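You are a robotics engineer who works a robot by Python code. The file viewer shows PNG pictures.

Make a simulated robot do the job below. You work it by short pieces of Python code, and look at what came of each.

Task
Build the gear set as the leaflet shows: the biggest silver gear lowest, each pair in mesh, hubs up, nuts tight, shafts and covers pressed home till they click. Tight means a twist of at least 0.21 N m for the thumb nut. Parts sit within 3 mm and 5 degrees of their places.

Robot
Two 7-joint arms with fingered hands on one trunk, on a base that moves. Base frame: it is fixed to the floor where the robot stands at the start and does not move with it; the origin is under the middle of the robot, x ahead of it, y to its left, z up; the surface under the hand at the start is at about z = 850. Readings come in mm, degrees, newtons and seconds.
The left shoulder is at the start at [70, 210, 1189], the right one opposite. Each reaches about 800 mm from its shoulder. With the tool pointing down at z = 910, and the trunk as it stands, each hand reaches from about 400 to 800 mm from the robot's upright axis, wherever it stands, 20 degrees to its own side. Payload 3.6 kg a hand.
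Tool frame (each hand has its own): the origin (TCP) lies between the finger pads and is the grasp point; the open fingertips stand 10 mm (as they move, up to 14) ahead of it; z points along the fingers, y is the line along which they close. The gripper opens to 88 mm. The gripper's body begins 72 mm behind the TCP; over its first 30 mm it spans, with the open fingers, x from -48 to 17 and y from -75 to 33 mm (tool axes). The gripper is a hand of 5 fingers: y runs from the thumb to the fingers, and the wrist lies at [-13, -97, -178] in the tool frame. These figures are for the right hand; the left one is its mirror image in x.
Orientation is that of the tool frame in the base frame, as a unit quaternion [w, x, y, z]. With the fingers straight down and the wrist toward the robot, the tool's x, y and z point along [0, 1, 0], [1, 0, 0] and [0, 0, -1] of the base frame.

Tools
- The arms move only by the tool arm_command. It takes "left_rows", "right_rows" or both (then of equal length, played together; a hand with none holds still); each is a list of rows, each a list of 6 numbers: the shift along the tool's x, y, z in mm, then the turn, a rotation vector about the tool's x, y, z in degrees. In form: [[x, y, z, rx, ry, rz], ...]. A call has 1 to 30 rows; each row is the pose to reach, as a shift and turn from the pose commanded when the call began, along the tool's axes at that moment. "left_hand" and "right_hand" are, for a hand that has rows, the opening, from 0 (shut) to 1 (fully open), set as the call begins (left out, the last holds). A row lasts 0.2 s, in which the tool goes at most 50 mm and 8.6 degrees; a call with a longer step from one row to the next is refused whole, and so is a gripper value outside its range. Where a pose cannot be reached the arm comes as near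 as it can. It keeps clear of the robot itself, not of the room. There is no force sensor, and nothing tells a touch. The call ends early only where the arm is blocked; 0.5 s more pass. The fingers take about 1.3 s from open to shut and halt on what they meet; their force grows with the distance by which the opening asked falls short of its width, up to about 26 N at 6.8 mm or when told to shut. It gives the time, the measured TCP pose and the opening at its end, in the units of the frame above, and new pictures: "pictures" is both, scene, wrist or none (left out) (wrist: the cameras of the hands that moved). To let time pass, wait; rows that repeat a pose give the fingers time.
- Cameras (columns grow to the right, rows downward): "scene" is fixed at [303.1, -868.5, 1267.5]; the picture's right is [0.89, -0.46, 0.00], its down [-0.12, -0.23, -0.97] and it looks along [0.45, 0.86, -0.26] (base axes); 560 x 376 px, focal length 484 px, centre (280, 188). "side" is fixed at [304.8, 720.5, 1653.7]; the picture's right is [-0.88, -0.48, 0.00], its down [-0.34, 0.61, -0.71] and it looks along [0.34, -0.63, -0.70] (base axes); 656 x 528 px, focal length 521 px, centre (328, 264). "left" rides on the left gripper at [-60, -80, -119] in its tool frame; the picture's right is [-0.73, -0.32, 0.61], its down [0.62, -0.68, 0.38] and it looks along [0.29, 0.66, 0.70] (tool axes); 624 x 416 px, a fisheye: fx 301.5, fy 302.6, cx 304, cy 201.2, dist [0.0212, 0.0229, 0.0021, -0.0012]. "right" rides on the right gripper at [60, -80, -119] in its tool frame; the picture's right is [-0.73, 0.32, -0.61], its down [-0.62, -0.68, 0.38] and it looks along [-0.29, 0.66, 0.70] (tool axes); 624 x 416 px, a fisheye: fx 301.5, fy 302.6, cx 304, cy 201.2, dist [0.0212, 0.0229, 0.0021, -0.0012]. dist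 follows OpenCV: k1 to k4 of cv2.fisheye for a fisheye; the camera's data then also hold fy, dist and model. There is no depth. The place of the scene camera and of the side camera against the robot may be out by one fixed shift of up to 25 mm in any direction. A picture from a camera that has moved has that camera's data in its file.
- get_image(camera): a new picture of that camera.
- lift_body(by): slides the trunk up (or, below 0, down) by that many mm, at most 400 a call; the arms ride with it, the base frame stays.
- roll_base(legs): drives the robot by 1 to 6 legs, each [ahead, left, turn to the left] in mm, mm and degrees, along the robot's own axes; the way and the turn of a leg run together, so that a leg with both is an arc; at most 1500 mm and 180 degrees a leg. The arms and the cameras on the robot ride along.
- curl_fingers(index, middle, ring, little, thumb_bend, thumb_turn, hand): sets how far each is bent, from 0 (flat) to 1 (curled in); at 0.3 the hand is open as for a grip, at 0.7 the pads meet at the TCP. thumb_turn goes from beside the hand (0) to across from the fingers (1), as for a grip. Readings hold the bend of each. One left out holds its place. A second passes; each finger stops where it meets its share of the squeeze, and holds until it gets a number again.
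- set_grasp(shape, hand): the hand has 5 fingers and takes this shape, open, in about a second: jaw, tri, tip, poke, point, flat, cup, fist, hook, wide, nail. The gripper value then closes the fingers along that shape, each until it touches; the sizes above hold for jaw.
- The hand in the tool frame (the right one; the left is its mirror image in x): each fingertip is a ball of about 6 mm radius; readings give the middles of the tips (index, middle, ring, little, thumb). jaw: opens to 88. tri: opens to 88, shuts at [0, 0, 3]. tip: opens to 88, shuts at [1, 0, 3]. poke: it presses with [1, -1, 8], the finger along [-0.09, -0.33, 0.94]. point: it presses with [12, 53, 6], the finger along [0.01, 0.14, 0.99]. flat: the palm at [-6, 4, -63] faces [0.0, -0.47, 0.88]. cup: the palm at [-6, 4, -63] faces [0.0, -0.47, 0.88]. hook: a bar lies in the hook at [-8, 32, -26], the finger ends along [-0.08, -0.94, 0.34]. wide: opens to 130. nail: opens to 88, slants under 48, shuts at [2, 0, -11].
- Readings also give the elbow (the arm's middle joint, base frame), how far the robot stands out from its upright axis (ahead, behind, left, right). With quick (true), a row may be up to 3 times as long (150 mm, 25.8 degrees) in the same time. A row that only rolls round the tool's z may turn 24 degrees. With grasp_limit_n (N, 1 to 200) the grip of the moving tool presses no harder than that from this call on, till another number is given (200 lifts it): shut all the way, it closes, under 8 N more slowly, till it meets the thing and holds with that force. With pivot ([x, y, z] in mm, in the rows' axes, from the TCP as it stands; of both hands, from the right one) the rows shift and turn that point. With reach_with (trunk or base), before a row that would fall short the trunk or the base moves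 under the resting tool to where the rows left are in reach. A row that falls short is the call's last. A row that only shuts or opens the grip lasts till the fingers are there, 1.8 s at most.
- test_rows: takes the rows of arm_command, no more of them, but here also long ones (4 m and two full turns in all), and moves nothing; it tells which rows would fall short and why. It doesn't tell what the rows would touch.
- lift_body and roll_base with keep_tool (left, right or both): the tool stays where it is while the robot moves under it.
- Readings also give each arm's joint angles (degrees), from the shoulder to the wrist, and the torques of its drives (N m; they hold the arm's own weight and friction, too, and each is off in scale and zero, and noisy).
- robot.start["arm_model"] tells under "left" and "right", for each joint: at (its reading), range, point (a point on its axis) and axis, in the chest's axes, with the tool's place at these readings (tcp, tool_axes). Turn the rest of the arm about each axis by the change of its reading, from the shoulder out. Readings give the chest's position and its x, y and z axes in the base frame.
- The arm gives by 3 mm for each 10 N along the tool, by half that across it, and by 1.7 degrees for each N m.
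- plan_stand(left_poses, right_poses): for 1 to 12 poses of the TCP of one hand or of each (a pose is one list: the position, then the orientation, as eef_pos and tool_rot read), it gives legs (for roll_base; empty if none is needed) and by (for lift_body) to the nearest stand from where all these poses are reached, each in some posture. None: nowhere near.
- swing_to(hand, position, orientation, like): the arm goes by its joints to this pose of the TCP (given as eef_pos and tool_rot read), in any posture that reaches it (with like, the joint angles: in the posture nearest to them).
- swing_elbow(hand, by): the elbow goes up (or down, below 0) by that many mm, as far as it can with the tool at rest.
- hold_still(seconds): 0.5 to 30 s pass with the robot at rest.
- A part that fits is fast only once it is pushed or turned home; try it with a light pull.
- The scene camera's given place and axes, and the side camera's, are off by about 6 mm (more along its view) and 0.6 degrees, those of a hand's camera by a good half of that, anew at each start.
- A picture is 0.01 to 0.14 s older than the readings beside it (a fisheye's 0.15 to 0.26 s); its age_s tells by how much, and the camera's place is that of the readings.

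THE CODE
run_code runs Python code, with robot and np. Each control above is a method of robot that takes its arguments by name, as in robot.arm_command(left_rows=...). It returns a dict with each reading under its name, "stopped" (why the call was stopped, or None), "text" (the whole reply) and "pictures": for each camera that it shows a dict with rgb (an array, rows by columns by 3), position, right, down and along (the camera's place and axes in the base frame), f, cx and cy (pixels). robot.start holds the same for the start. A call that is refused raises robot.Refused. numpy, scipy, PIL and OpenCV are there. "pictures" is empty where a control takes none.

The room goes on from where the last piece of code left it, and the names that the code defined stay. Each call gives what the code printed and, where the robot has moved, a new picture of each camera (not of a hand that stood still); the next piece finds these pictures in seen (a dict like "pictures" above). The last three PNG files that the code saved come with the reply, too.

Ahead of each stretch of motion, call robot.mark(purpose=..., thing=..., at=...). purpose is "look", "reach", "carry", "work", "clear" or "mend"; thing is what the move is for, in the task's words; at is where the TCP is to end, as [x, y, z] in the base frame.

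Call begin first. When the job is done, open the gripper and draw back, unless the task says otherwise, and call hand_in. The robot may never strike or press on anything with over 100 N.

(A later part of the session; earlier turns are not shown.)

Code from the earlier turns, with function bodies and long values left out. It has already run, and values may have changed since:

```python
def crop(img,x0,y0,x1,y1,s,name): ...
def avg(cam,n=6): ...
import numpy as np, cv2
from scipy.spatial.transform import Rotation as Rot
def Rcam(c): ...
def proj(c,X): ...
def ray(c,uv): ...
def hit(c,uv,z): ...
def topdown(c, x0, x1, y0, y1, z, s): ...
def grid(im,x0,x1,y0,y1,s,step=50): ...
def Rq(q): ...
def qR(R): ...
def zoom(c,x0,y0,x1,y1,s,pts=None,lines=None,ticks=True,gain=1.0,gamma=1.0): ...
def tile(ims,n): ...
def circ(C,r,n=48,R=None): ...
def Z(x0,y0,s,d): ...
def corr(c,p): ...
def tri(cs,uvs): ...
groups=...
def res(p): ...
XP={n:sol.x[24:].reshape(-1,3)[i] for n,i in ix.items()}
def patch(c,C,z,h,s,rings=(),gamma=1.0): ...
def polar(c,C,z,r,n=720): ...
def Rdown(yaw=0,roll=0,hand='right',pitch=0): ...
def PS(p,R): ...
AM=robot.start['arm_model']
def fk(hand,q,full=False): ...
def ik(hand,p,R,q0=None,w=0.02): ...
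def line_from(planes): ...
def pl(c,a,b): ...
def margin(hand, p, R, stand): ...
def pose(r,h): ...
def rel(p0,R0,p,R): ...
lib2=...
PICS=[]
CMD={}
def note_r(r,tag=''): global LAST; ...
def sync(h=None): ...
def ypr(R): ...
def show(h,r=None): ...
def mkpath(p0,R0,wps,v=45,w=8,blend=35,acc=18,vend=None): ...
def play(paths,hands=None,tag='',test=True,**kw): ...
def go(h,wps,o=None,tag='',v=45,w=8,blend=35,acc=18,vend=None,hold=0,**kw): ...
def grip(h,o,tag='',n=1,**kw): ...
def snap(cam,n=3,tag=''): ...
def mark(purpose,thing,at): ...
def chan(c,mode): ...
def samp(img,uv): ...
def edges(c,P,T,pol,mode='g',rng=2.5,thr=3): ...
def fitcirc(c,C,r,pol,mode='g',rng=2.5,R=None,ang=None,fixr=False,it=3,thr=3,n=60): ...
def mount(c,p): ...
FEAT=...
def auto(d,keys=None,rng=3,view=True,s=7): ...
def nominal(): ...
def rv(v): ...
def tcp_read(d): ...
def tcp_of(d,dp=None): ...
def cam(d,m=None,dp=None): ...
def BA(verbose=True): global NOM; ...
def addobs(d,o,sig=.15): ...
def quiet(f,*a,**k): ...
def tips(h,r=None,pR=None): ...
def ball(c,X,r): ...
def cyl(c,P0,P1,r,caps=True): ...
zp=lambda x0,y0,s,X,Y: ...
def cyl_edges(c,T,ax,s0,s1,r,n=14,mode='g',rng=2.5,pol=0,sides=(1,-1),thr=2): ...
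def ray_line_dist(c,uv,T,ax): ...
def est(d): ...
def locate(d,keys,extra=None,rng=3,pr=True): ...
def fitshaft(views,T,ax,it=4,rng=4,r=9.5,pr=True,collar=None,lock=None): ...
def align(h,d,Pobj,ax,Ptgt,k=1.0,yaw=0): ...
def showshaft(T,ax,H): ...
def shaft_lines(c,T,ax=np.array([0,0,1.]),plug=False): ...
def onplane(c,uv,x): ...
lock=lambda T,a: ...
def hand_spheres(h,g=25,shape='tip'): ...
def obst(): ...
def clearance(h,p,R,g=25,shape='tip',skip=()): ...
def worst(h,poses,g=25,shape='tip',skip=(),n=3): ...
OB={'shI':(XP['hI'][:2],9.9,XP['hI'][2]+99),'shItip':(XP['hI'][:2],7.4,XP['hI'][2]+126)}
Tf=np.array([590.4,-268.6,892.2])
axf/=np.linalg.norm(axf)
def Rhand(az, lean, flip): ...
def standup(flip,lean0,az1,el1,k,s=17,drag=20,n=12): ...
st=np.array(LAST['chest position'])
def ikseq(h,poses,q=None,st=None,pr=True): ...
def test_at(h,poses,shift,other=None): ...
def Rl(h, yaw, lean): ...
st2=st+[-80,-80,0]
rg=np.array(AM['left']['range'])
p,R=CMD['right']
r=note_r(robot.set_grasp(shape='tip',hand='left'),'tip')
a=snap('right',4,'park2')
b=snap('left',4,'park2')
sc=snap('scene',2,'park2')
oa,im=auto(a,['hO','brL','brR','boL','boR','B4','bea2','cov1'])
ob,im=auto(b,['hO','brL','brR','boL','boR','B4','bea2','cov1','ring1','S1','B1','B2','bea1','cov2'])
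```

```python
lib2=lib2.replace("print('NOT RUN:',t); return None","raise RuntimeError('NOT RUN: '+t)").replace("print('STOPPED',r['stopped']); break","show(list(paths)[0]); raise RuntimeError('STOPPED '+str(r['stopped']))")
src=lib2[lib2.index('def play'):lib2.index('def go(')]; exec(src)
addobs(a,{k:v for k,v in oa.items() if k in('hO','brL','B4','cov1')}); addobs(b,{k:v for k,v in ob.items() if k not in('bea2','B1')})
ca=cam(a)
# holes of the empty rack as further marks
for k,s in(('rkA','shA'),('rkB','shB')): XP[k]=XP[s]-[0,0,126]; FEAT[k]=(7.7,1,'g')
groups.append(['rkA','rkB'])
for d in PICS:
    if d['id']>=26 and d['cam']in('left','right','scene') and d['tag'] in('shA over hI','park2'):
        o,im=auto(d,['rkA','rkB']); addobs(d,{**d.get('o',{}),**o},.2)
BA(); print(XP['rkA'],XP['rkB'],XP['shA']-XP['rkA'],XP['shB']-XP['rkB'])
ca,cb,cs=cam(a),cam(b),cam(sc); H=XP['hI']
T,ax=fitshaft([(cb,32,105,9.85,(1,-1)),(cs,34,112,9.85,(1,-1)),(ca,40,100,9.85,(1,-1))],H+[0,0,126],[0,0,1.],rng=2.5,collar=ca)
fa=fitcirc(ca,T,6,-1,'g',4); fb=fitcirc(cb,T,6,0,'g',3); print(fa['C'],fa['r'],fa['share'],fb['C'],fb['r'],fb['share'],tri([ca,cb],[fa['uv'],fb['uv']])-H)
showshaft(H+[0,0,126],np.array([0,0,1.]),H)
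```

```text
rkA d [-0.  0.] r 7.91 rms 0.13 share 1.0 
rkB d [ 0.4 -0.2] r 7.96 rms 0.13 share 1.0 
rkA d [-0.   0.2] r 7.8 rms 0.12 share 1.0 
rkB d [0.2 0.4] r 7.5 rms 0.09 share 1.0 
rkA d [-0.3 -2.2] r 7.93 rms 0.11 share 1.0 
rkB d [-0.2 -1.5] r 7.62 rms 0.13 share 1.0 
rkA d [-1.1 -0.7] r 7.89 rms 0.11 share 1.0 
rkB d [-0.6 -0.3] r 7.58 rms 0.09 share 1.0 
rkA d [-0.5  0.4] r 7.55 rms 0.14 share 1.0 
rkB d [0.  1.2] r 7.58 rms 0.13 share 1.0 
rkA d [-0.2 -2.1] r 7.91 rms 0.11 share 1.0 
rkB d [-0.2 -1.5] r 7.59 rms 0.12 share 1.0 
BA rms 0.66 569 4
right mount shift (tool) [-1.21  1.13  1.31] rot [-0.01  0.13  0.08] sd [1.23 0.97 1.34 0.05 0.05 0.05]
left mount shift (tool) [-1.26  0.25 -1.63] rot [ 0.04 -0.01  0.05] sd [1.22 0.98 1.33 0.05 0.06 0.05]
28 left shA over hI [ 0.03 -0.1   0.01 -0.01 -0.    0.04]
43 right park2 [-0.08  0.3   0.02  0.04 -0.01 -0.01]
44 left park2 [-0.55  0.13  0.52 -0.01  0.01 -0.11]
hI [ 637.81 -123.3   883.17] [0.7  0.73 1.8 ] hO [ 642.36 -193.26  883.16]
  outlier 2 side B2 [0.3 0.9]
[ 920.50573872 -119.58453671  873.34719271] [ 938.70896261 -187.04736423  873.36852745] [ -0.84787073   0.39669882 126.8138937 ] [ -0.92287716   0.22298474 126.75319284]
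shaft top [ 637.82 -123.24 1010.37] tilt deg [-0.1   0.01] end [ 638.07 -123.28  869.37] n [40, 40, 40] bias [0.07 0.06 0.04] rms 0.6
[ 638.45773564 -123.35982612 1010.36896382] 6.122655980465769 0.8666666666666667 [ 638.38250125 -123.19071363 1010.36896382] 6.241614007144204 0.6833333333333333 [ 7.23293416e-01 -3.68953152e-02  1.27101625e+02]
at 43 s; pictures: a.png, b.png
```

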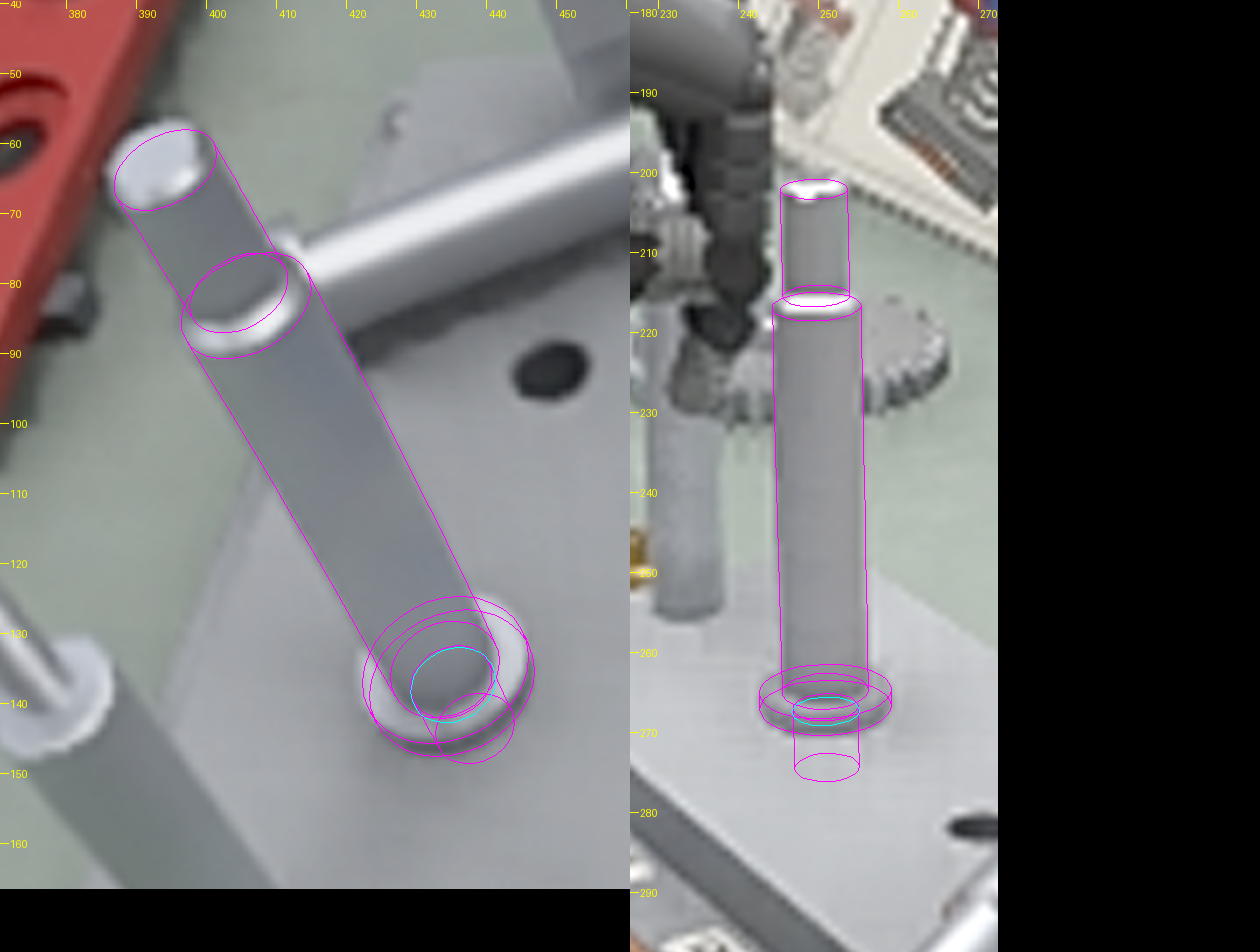

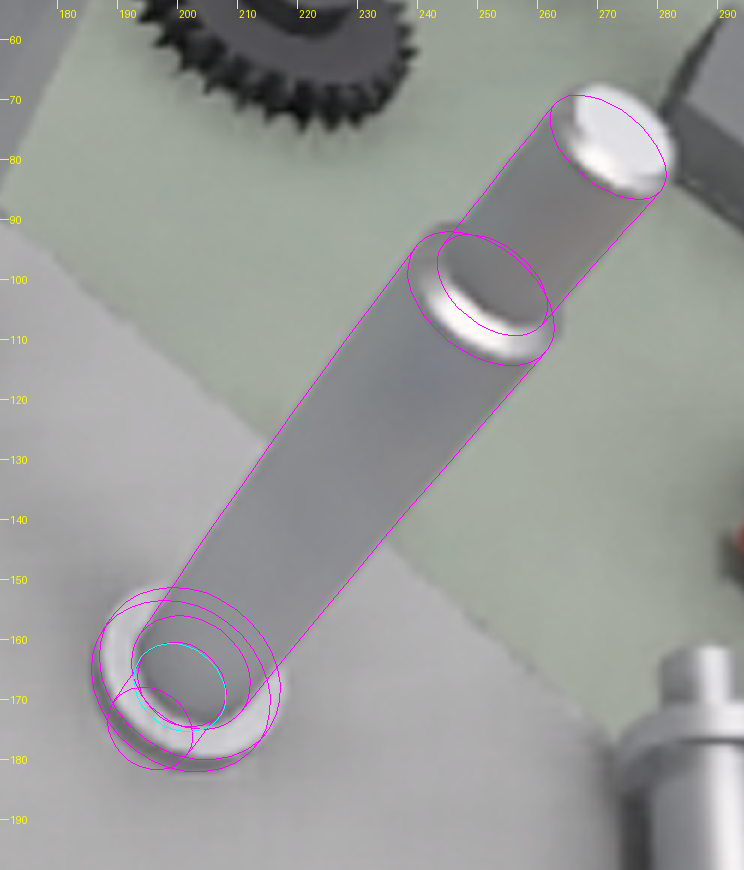

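```python
del OB['shO'],OB['shOtip']
est(a); est(b); CMD['right']=(CMD['right'][0],tcp_of(a)[1]); CMD['left']=(CMD['left'][0],tcp_of(b)[1])
zpl=XP['hI'][2]
lock=lambda T,a:np.array([((T-27*a)[2]-zpl-9.85)/.2,((T-122*a)[2]-zpl-15)/.2])
Tf,axf=fitshaft([(ca,32,112,9.85,(1,-1)),(cs,32,70,9.85,(1,-1)),(cs,3,22,7.4,(1,-1)),(ca,3,22,7.4,(1,-1))],Tf-[0,.5,.4],axf,rng=1.5,lock=lock,it=2)
tile([zoom(ca,255,150,335,310,6,lines=shaft_lines(ca,Tf,axf,True),gamma=.75),zoom(cs,245,245,320,320,9,lines=shaft_lines(cs,Tf,axf,True)),zoom(cb,420,30,510,100,7,lines=shaft_lines(cb,Tf,axf,True))],3).save('a.png')
az0=np.degrees(np.arctan2(axf[1],axf[0]))
path=standup(False,40,-165,70,.7,s=18)
G=path[0]; hov=(G[0]+np.array([-8,-6,32]),G[1])
pr=mkpath(*CMD['right'],[(CMD['right'][0]+[10,-20,60],None),([690,-430,1110],Rdown(35))])
pl_=[CMD['left']]*3+mkpath(*CMD['left'],[([560,-150,1045],Rhand(az0+10,15,False)),([575,-268,985],G[1]),hov],v=40,acc=12)
print(len(pr),len(pl_),worst('left',pl_,25),worst('right',pr,25))
n=max(len(pr),len(pl_))
print(robot.test_rows(left_rows=[rel(*CMD['left'],*q) for q in pl_+[pl_[-1]]*(n-len(pl_))],right_rows=[rel(*CMD['right'],*q) for q in pr+[pr[-1]]*(n-len(pr))])['text'])
```

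```text
shaft top [ 590.74 -269.04  890.22] tilt deg [-45.75 -34.3 ] end [ 703.33 -184.62  899.13] n [38, 38, 40, 28] bias [-1.14 -0.22 -0.73 -1.01] rms 0.99
9 16 [('postR', np.float64(20.6), 15, [36.0, 20.0, -33.0]), ('studR', np.float64(25.9), 15, [36.0, 20.0, -33.0]), ('plate', np.float64(34.9), 15, [-1.0, 25.0, 3.0])] [('studR', np.float64(52.3), 3, [1.0, 25.0, 3.0]), ('shItip', np.float64(76.9), 0, [3.0, 34.0, -13.0]), ('postR', np.float64(78.2), 0, [-22.0, 27.0, -29.0])]
right hand would fall short: row 8, 9, 10, 11, 12, 13, 14, 15, 16 (row 8: joint 7 at its end (1 is at the shoulder); short by 25.0 mm and 3.0 degrees; another posture of the arm reaches the last pose; with reach_with the robot looks for a place from which the rows are in reach)
left fingertips at the last pose, as now bent (base frame): [[626.0, -304.0, 925.0], [578.0, -275.0, 961.0], [582.0, -268.0, 974.0], [586.0, -264.0, 983.0], [566.0, -225.0, 926.0]]
right fingertips at the last pose, as now bent (base frame): [[709.0, -417.0, 1107.0], [691.0, -439.0, 1150.0], [696.0, -451.0, 1157.0], [701.0, -460.0, 1162.0], [669.0, -445.0, 1107.0]]
at 43 s; pictures: scene, side
```

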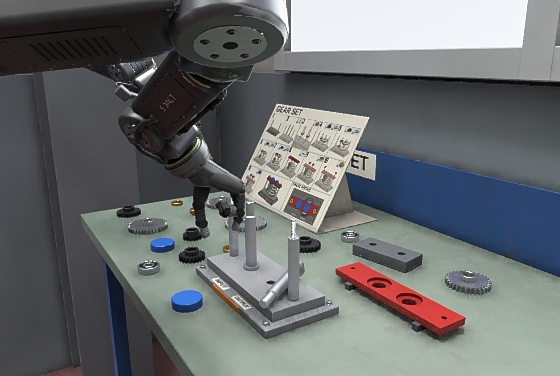

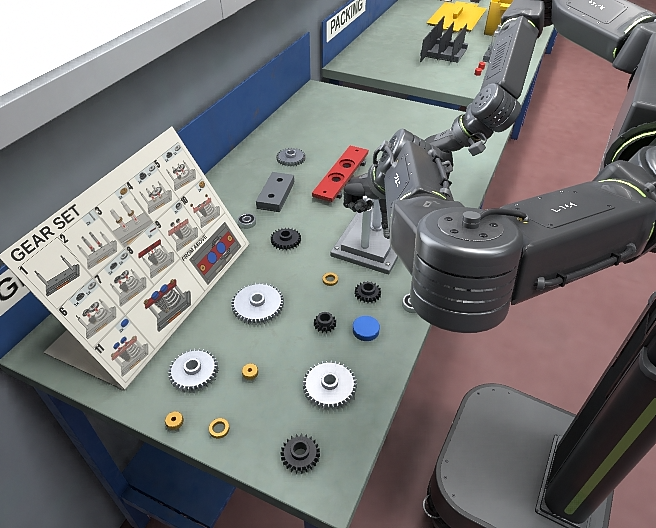

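```python
pr=mkpath(*CMD['right'],[(CMD['right'][0]+[5,-25,60],None),([630,-430,1115],Rdown(22))])
mark('mend','shaft',G[0])
r=play({'right':pr,'left':pl_},{'left':0.38},'to fallen')
a=snap('right',4,'hov fallen'); b=snap('left',4,'hov fallen'); sc=snap('scene',2,'hov fallen')
print(r['left_fingertips'])
oa,im=auto(a,['hO','brL','brR','boL','boR','B4','bea2','cov1','rkA','rkB','ring1','B2','S4']); im.save('a.png')
ob,im=auto(b,['hO','brL','brR','boL','boR','B4','bea2','cov1','rkA','rkB','S4'])
if im: im.save('b.png')
cb=cam(b); zoom(cb,200,60,500,330,4.5,lines=shaft_lines(cb,Tf,axf,True)+[ball(cb,X,6) for X in tips('left',pR=tcp_of(b))[[0,4]]],gamma=.7).save('c.png')
```

```text
right t=47.4 pos [ 630.1 -431.2 1115.7] ypr [22.02  0.16  0.03] gap 36.2 | meas-cmd [ 0.1 -1.2  0.7] rot [ 0.03 -0.16  0.02]
   q [120.2, 76.6, -119.7, 113.1, -93.7, 51.0, -164.0] tq [8.07, -4.93, 6.57, -0.53, -0.1, -0.46, 0.06] stopped None
left t=47.4 pos [ 595.4 -265.9  926.7] ypr [-53.07  30.93  22.59] gap 32.7 | meas-cmd [-0.1 -0.4 -0.3] rot [-0.16 -0.02  0.07]
   q [74.0, -8.6, -112.2, 87.6, 19.9, -77.9, 51.4] tq [11.74, -2.47, 5.87, 1.72, -0.59, -0.21, 0.02] stopped None
[[0.3, 23.9, 4.4], [7.1, -2.4, -38.7], [20.9, -6.1, -46.0], [29.9, -6.6, -51.4], [-0.6, -23.6, 3.0]]
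hO d [0.7 0.8] r 7.6 rms 0.11 share 1.0 
brL d [0.1 0.8] r 4.05 rms 0.08 share 1.0 
brR d [0.2 1.4] r 4.09 rms 0.11 share 1.0 
boL d [0. 1.] r 11.57 rms 0.12 share 1.0 
boR d [-0.1  1. ] r 11.55 rms 0.15 share 1.0 
B4 d [0.4 0.6] r 9.27 rms 0.17 share 1.0 
bea2 d [0.3 1. ] r 17.41 rms 0.18 share 0.98 
rkA d [0.4 1.1] r 7.76 rms 0.11 share 1.0 
rkB d [0.1 0.9] r 7.81 rms 0.12 share 1.0 
ring1 d [-2.7 -2.2] r 11.48 rms 0.2 share 0.38 BAD
S4 d [-0.4  0.7] r 9.62 rms 0.21 share 0.88 
hO d [2.  1.2] r 7.62 rms 0.13 share 1.0 
brL d [12.7 -7. ] r 13.12 rms 0.25 share 0.3 BAD
brR d [-0.4  1.8] r 5.05 rms 0.18 share 0.95 
boL d [ 5.7 -4.2] r 5.38 rms 0.16 share 0.98 BAD
boR d [ 6.7 -3.2] r 6.48 rms 0.13 share 0.55 BAD
bea2 d [2.7 0.6] r 18.69 rms 0.24 share 0.63 
rkA d [1.2 0.3] r 8.71 rms 0.2 share 0.93 
S4 d [-21.1  -0. ] r 7.57 rms 0.17 share 0.3 BAD
at 47 s; pictures: scene, right, left, side, a.png, b.png, c.png
```

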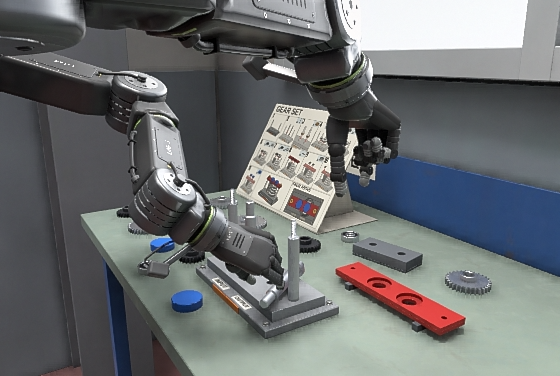

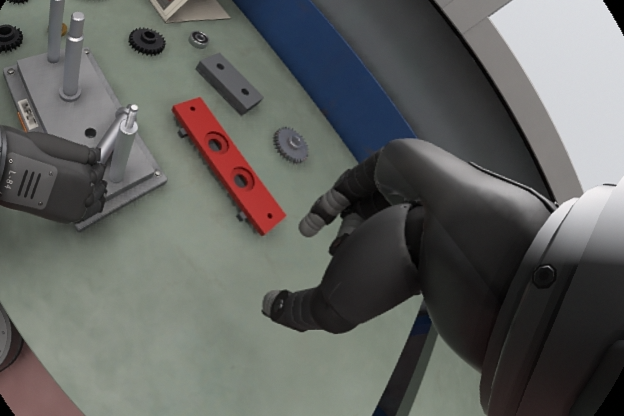

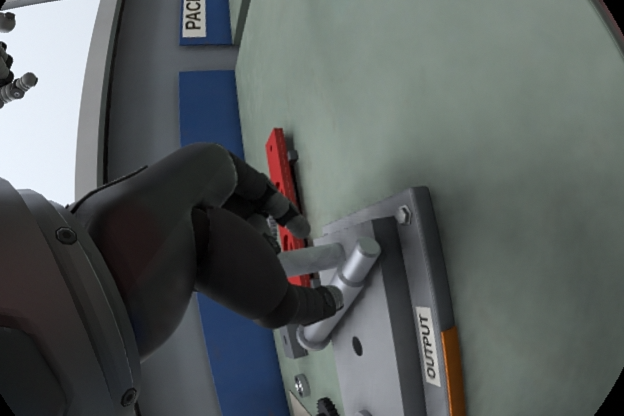

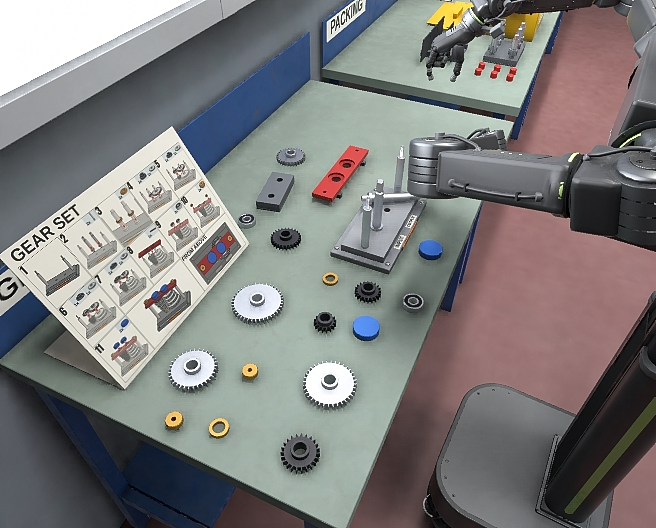

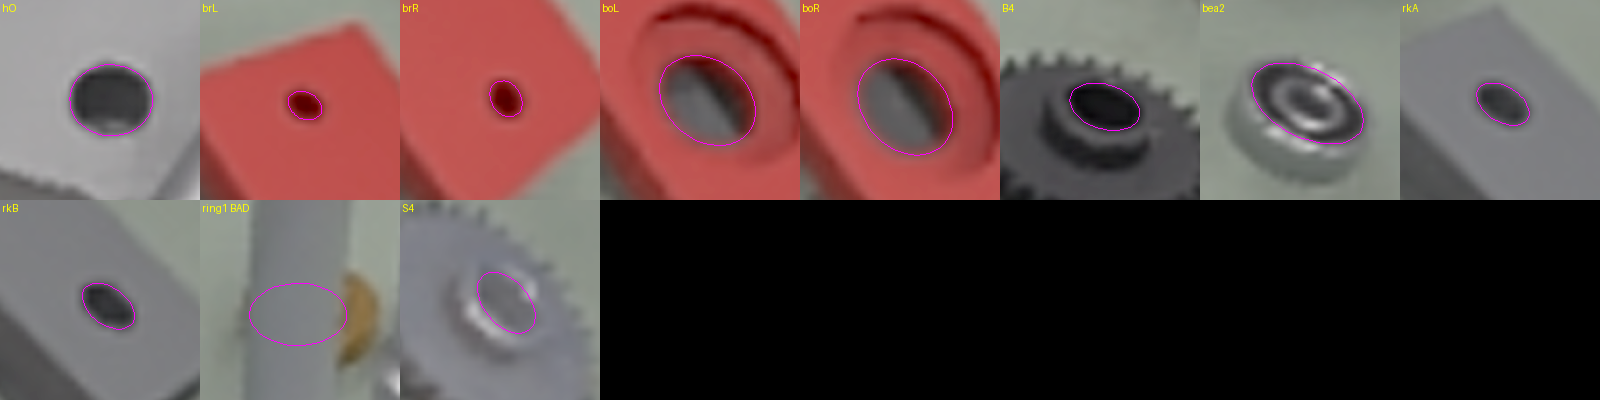

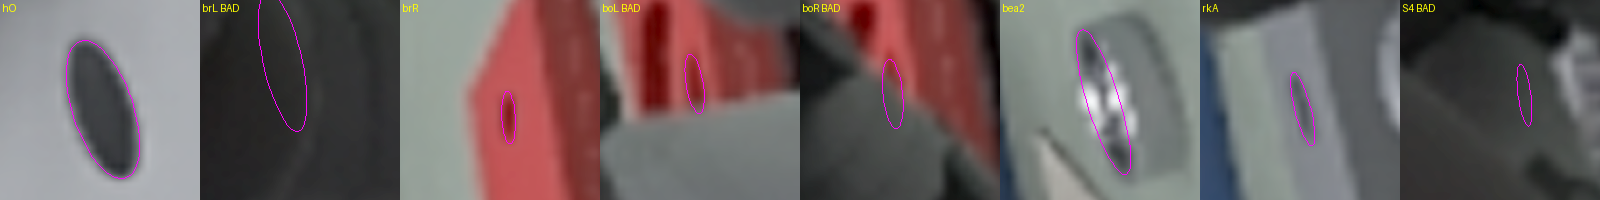

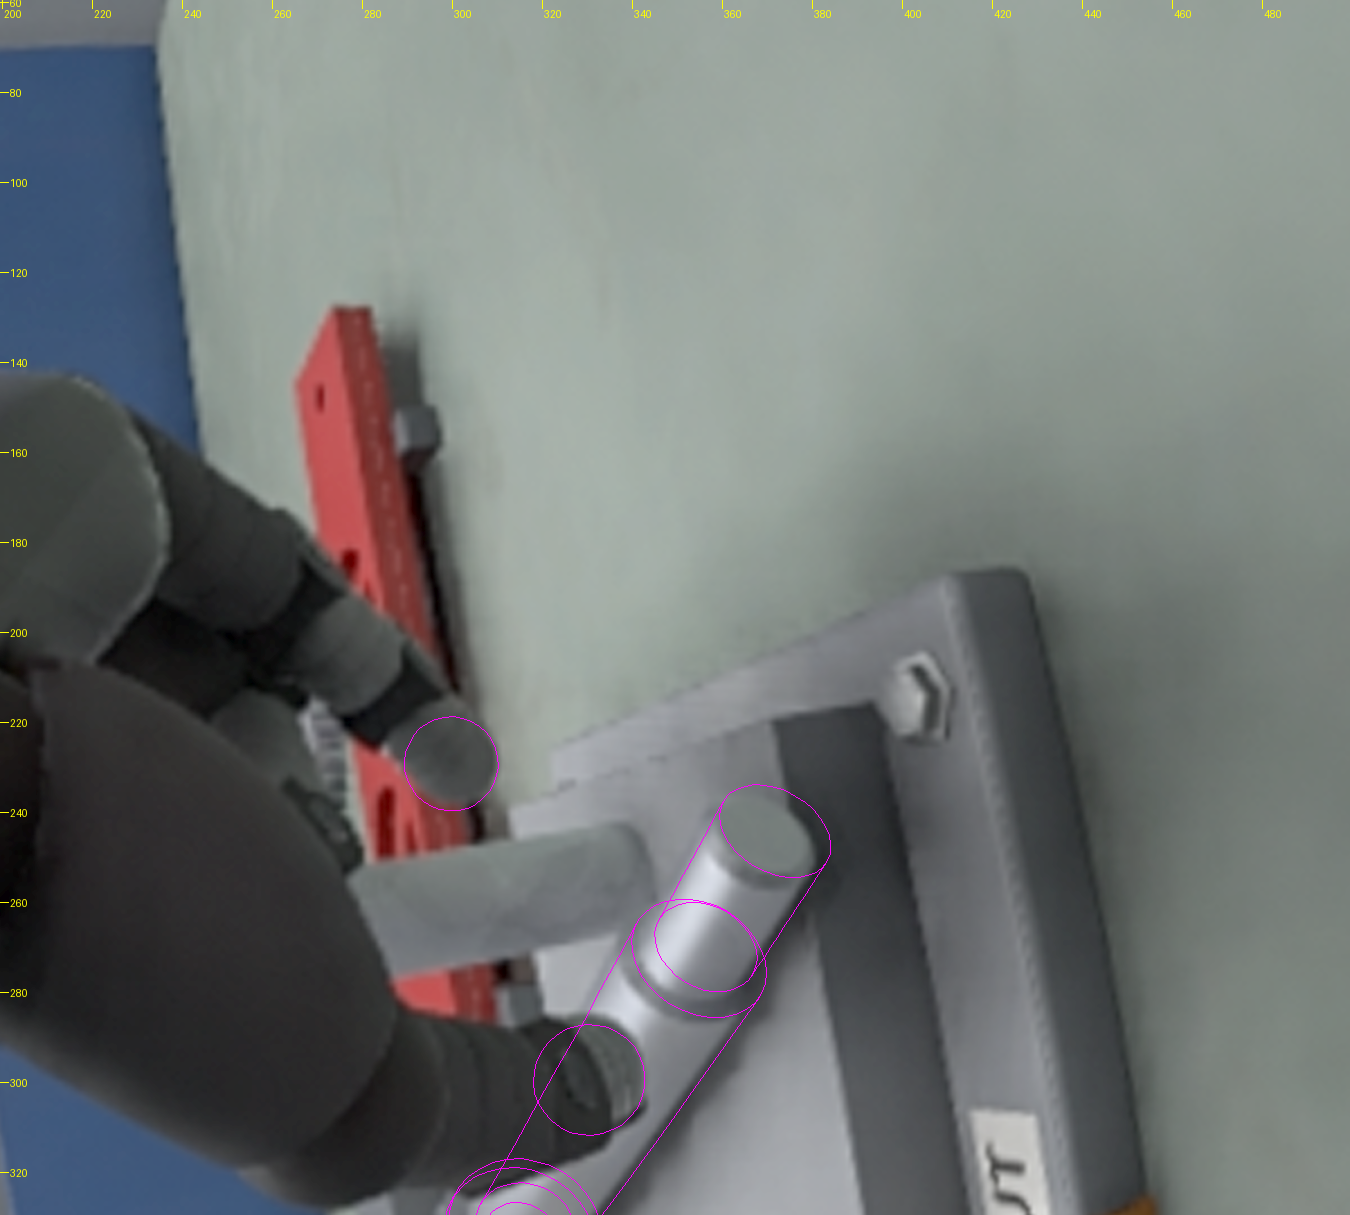

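```python
addobs(a,oa); addobs(b,{k:ob[k] for k in('hO','brR','rkA')},.2); addobs(b,{'cFR':zp(200,60,4.5,772,720)},.4)
BA(); ca,cb,cs=cam(a),cam(b),cam(sc); zpl=XP['hI'][2]
Rx=np.array([np.cross([0,0,1],axf)/np.linalg.norm(np.cross([0,0,1],axf)),np.cross(axf,np.cross([0,0,1],axf))/np.linalg.norm(np.cross([0,0,1],axf)),axf]).T
ub=zp(200,60,4.5,765,837)
for i,uv in ((16,zp(245,245,9,843-675,533)),(15,zp(460,0,11,1222,163))): print(i,tri([cb,cam(PICS[i])],[ub,uv]))
print(hit(cb,ub,zpl+8.4),tcp_of(b)[0])
Tf=tri([cb,cam(PICS[16])],[ub,zp(245,245,9,843-675,533)])
Kc=np.array([688.6,-196.3,zpl+15]); axf=(Tf-Kc)/np.linalg.norm(Tf-Kc); print(Tf,axf)
tile([zoom(cb,280,220,400,360,6,lines=shaft_lines(cb,Tf,axf,True),gamma=.7),zoom(cam(PICS[43]),255,150,335,310,5.2,lines=shaft_lines(cam(PICS[43]),Tf,axf,True),gamma=.75)],2).save('a.png')
zoom(cam(PICS[16]),245,245,320,320,9,lines=shaft_lines(cam(PICS[16]),Tf,axf,True)).save('b.png')
```

```text
BA rms 0.67 609 4
right mount shift (tool) [-0.76  0.88 -0.4 ] rot [0.02 0.13 0.06] sd [0.61 0.58 0.92 0.05 0.04 0.04]
left mount shift (tool) [-1.36 -0.16 -3.36] rot [ 0.01 -0.06  0.03] sd [0.74 0.54 0.88 0.05 0.05 0.05]
44 left park2 [-0.49  0.08  0.47 -0.    0.02 -0.12]
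46 right hov fallen [-0.17 -0.39  0.24 -0.05 -0.02 -0.01]
47 left hov fallen [-0.19  0.02  0.11 -0.04 -0.04  0.03]
hI [ 637.62 -122.79  885.01] [0.57 0.52 0.84] hO [ 642.23 -192.69  885.01]
  outlier 2 side B2 [0.3 0.9]
16 [ 591.13824462 -267.9452751   893.36210616]
15 [ 589.01311063 -268.54813866  895.196712  ]
[ 590.66598961 -268.02615957  893.41290286] [ 595.9529163  -265.84211147  926.47328459]
[ 591.13824462 -267.9452751   893.36210616] [-0.80450604 -0.59140179 -0.05489955]
at 47 s; pictures: a.png, b.png
```

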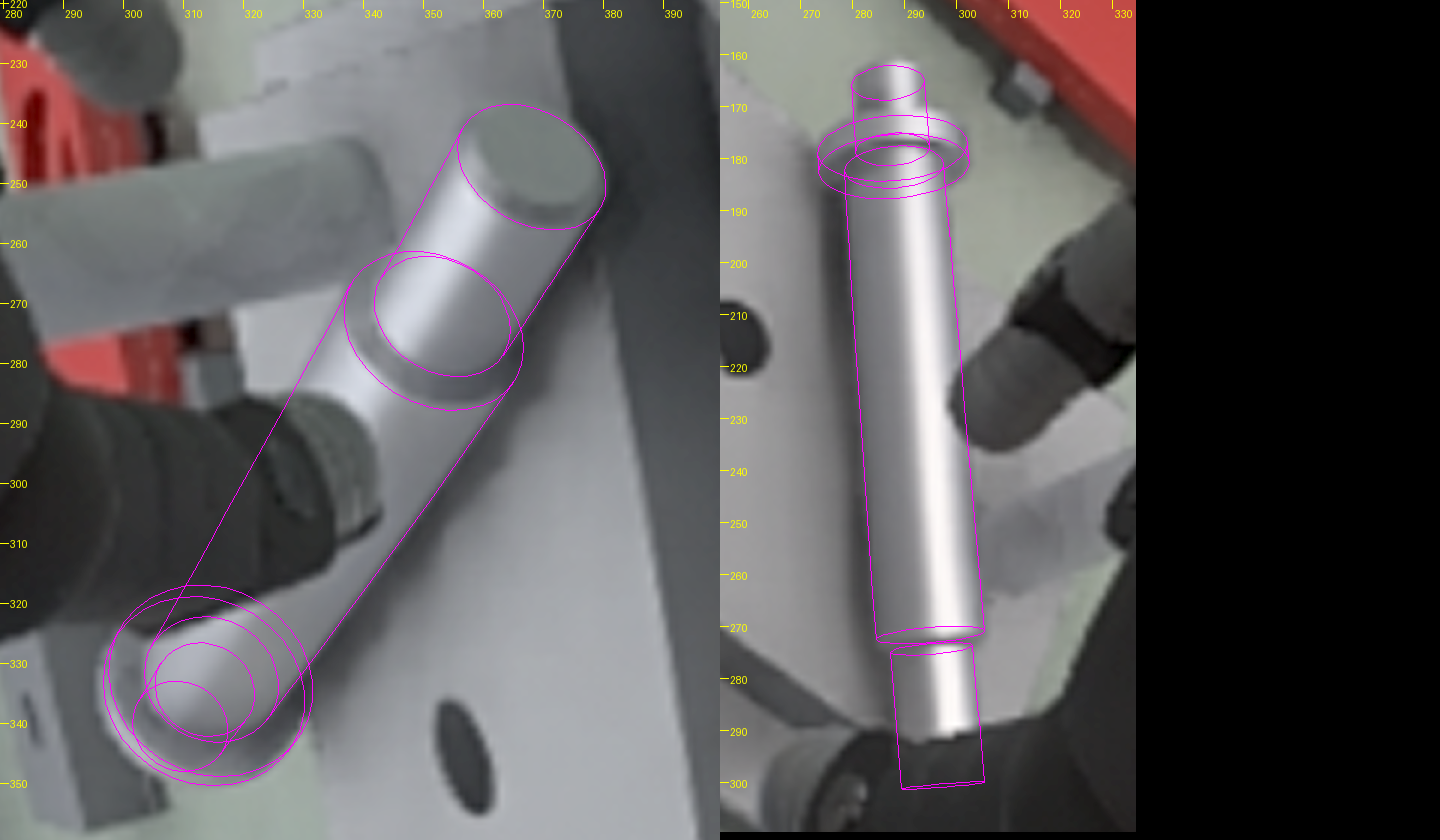

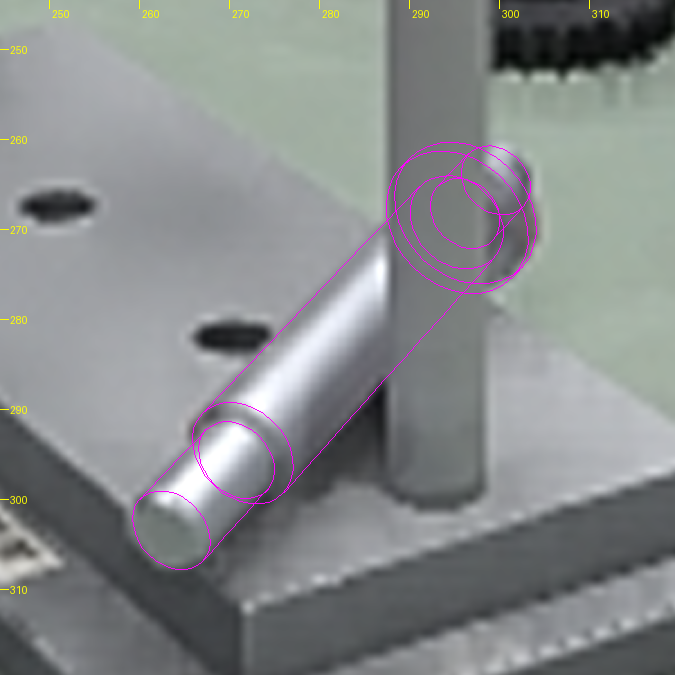

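```python
az0=np.degrees(np.arctan2(axf[1],axf[0]))
path=standup(False,40,-165,70,.7,s=18); G=(Tf-18*axf-3.2*path[0][1][:,2],path[0][1]); print(G[0],path[0][0])
est(b)
r=go('left',[G],v=12,acc=6,tag='down fallen')
b=snap('left',4,'at fallen'); locate(b,['hO','brR','rkA']); cb=cam(b)
p,R=tcp_of(b); print('axis point in tool',R.T@(Tf-18*axf-p),r['left_fingertips'])
zoom(cb,240,180,420,370,6,lines=shaft_lines(cb,Tf,axf,True)+[ball(cb,X,6) for X in tips('left',pR=tcp_of(b))[[0,4]]],gamma=.7).save('c.png')
```

```text
[ 603.96204905 -258.51834663  896.8016402 ] [ 604.05398511 -258.45076336  896.81576078]
left t=48.8 pos [ 601.6 -257.5  896.8] ypr [-53.5   30.99  22.53] gap 32.7 | meas-cmd [-2.4  1.  -0. ] rot [0.07 0.14 0.18]
   q [66.0, -6.1, -108.7, 83.9, 12.4, -75.6, 46.4] tq [10.61, -3.28, 5.83, 2.07, -0.67, -0.11, 0.01] stopped None
locate left ['hO', 'brR'] dp [ 0.42 -0.15  1.42 -0.01 -0.06  0.01] max res px 0.11 tcp [ 603.04 -257.92  898.39] [-53.54  31.08  22.48]
axis point in tool [-0.72588949  1.03430303  4.66481892] [[0.3, 23.9, 4.4], [7.1, -2.4, -38.7], [20.9, -6.1, -46.0], [29.9, -6.6, -51.4], [-0.6, -23.6, 3.0]]
at 49 s; pictures: scene, left, side, c.png
```

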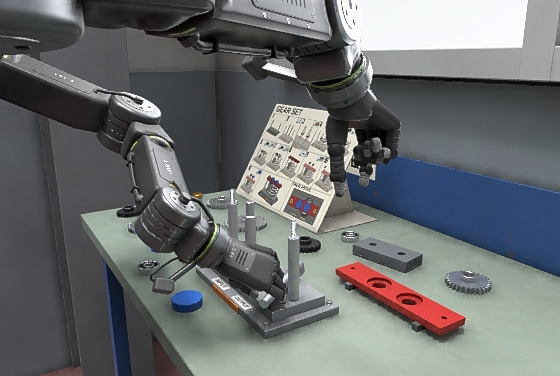

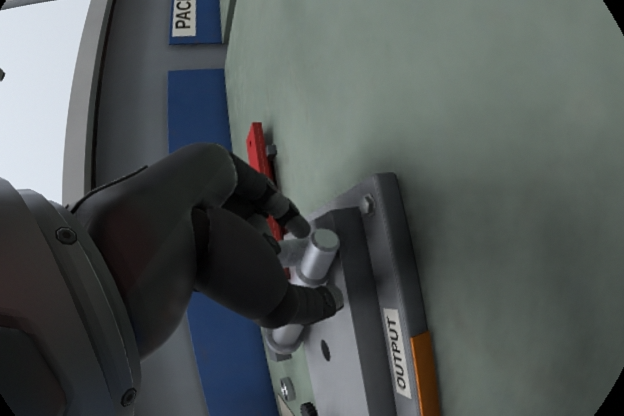

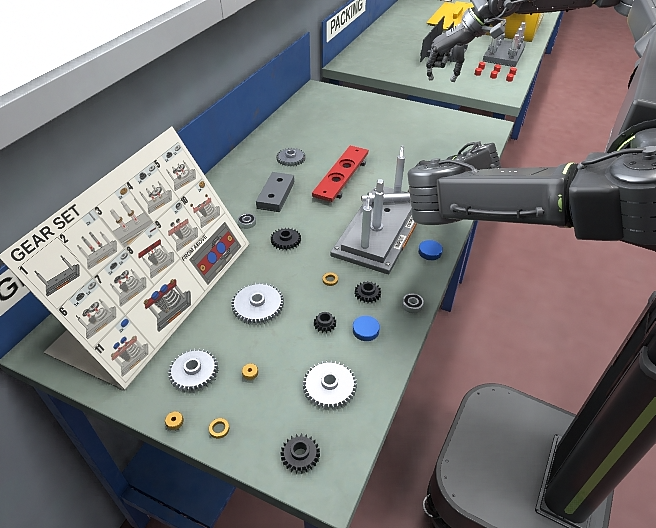

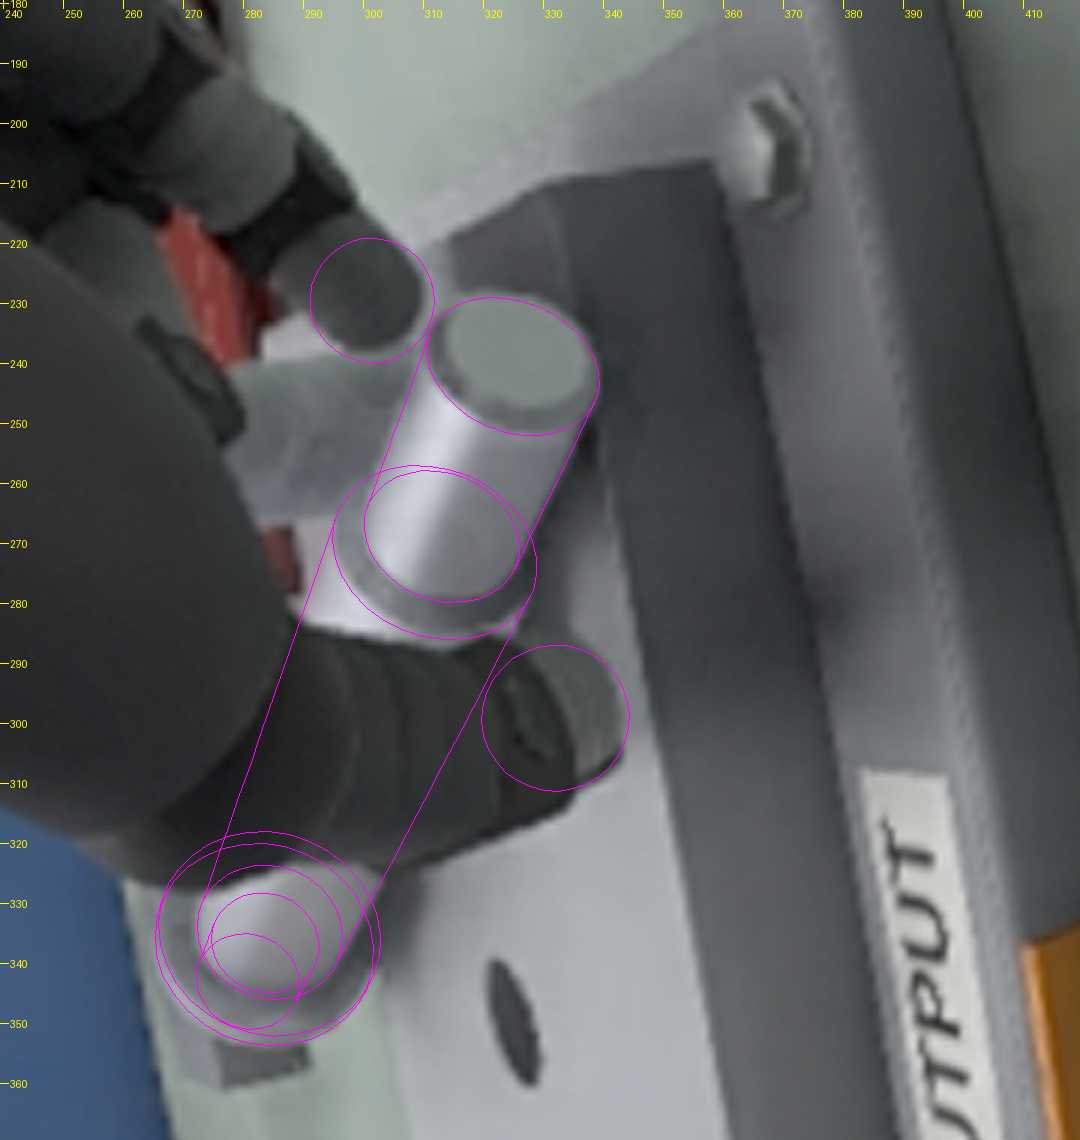

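```python
p,R=tcp_of(b); want=np.array([-1,0,2.6]); dlt=R@(R.T@(Tf-18*axf-p)-want); print(dlt)
est(b); r=go('left',[(CMD['left'][0]+dlt,None)],v=3,acc=3,tag='settle')
r=grip('left',0.06,'grip fallen',grasp_limit_n=14); print(r['left_fingertips'],r['left_bend'])
b=snap('left',4,'gripped fallen'); locate(b,['hO','brR']); cb=cam(b)
p,R=tcp_of(b); print('axis point in tool',R.T@(Tf-18*axf-p))
zoom(cb,240,180,420,370,6,lines=shaft_lines(cb,Tf,axf,True)+[ball(cb,X,6) for X in tips('left',pR=tcp_of(b))[[0,4]]],gamma=.7).save('c.png')
```

```text
[ 1.84955735  0.08234494 -1.40739242]
left t=49.5 pos [ 605.8 -258.4  895.5] ypr [-53.5   30.99  22.53] gap 32.7 | meas-cmd [ 0.9 -0.6 -1.5] rot [0.07 0.14 0.18]
   q [65.0, -5.6, -107.4, 83.8, 11.5, -75.5, 45.0] tq [10.59, -4.13, 5.74, 2.15, -0.66, -0.12, -0.01] stopped None
left t=51.2 pos [ 606.1 -258.6  895.5] ypr [-53.58  31.08  22.32] gap 10.7 | meas-cmd [ 1.2 -0.8 -1.5] rot [-0.14  0.07  0.1 ]
   q [65.0, -5.6, -107.4, 83.8, 11.4, -75.4, 45.0] tq [10.28, -3.86, 5.45, 3.03, -0.22, -0.07, 0.06] stopped None
[[-1.7, 8.2, 2.6], [6.5, -3.3, -48.0], [20.6, -7.4, -52.6], [29.4, -6.9, -56.7], [1.0, -12.1, 1.9]] [0.68, 0.99, 1.0, 1.0, 0.64, 1.0]
locate left ['hO'] dp [-0.15  0.02 -0.49 -0.02  0.01  0.01] max res px 0.09 tcp [ 605.75 -258.07  895.19] [-53.56  31.07  22.36]
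axis point in tool [-0.26886848 -0.69549999  0.87375525]
at 51 s; pictures: scene, left, side, c.png
```

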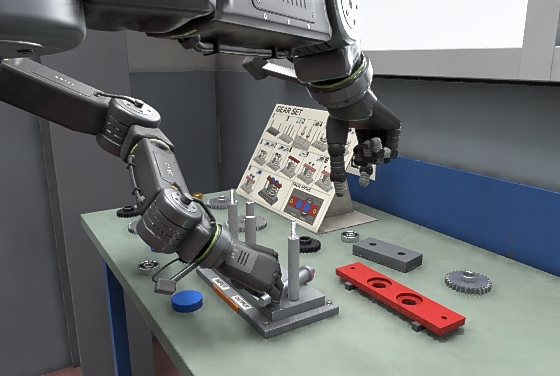

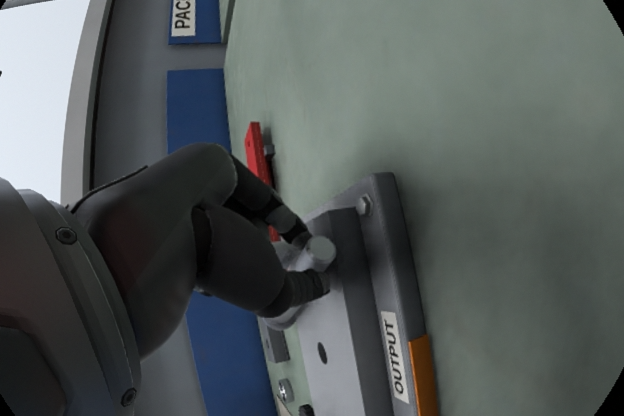

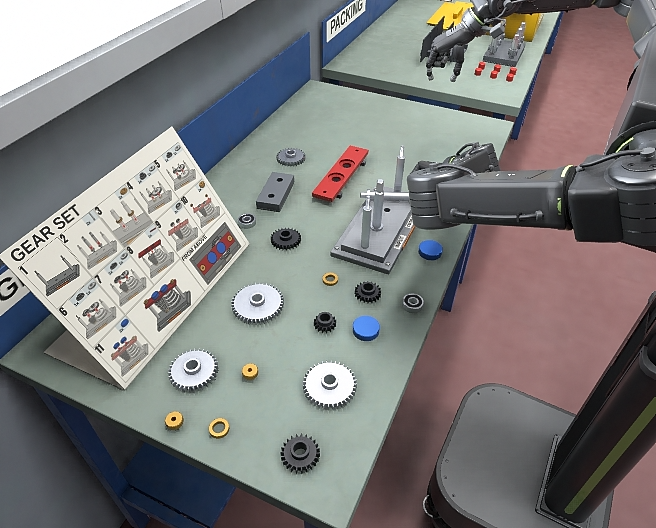

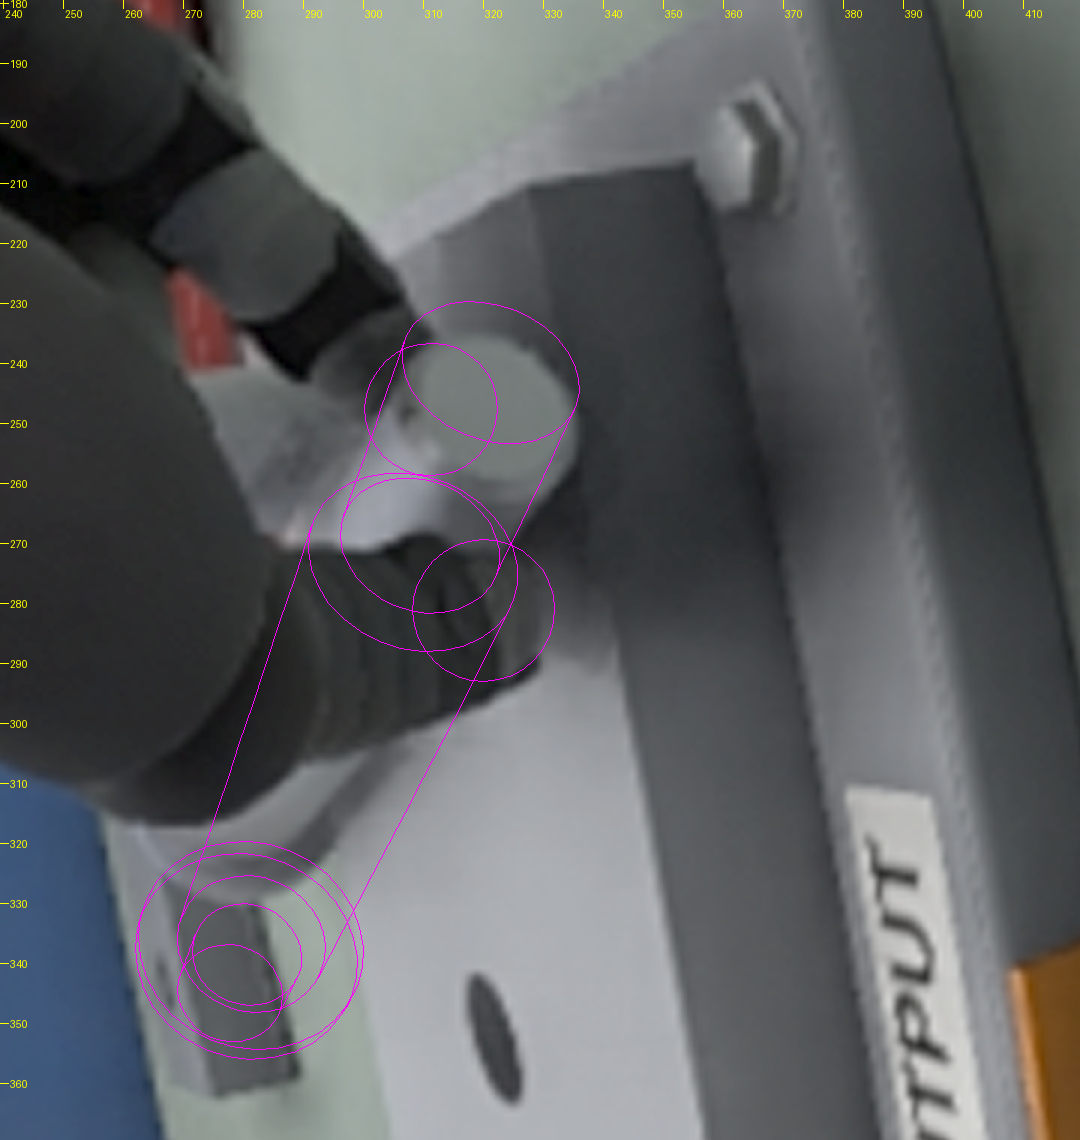

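```python
a=snap('right',4,'gripped fallen'); sc=snap('scene',2,'gripped fallen'); locate(a,['hO','brL','brR','boL','boR','B4','bea2','rkA','rkB']); ca,cs=cam(a),cam(sc)
T2=hit(cb,zp(240,180,6,490,410),zpl+8.4); print(T2, R.T@(T2-p))
pR=XP['pRs']
for az in np.arange(-150,-170,-1.):
    u=np.array([np.cos(np.radians(az)),np.sin(np.radians(az))]); d=pR[:2]-T2[:2]
    if abs(u[0]*d[1]-u[1]*d[0])<19.5: break
print(az); ax2=np.array([u[0],u[1],-.055]); ax2/=np.linalg.norm(ax2)
tile([zoom(ca,60,80,180,200,6,lines=shaft_lines(ca,T2,ax2,True),gamma=.75),zoom(cs,250,240,330,320,9,lines=shaft_lines(cs,T2,ax2,True))],2).save('a.png')
zoom(cb,240,200,380,350,6,lines=shaft_lines(cb,T2,ax2,True),gamma=.6).save('b.png')
```

```text
locate right ['hO', 'brL', 'brR', 'boL', 'boR', 'B4', 'bea2', 'rkA', 'rkB'] dp [ 0.13 -0.38 -0.2  -0.13  0.02 -0.05] max res px 0.14 tcp [ 629.38 -430.69 1115.33] [ 2.2e+01  1.9e-01 -2.0e-02]
[ 593.94711448 -264.00940538  893.41290286] [-11.13368621  -2.2327899   -6.98295454]
-157.0
at 51 s; pictures: a.png, b.png
```

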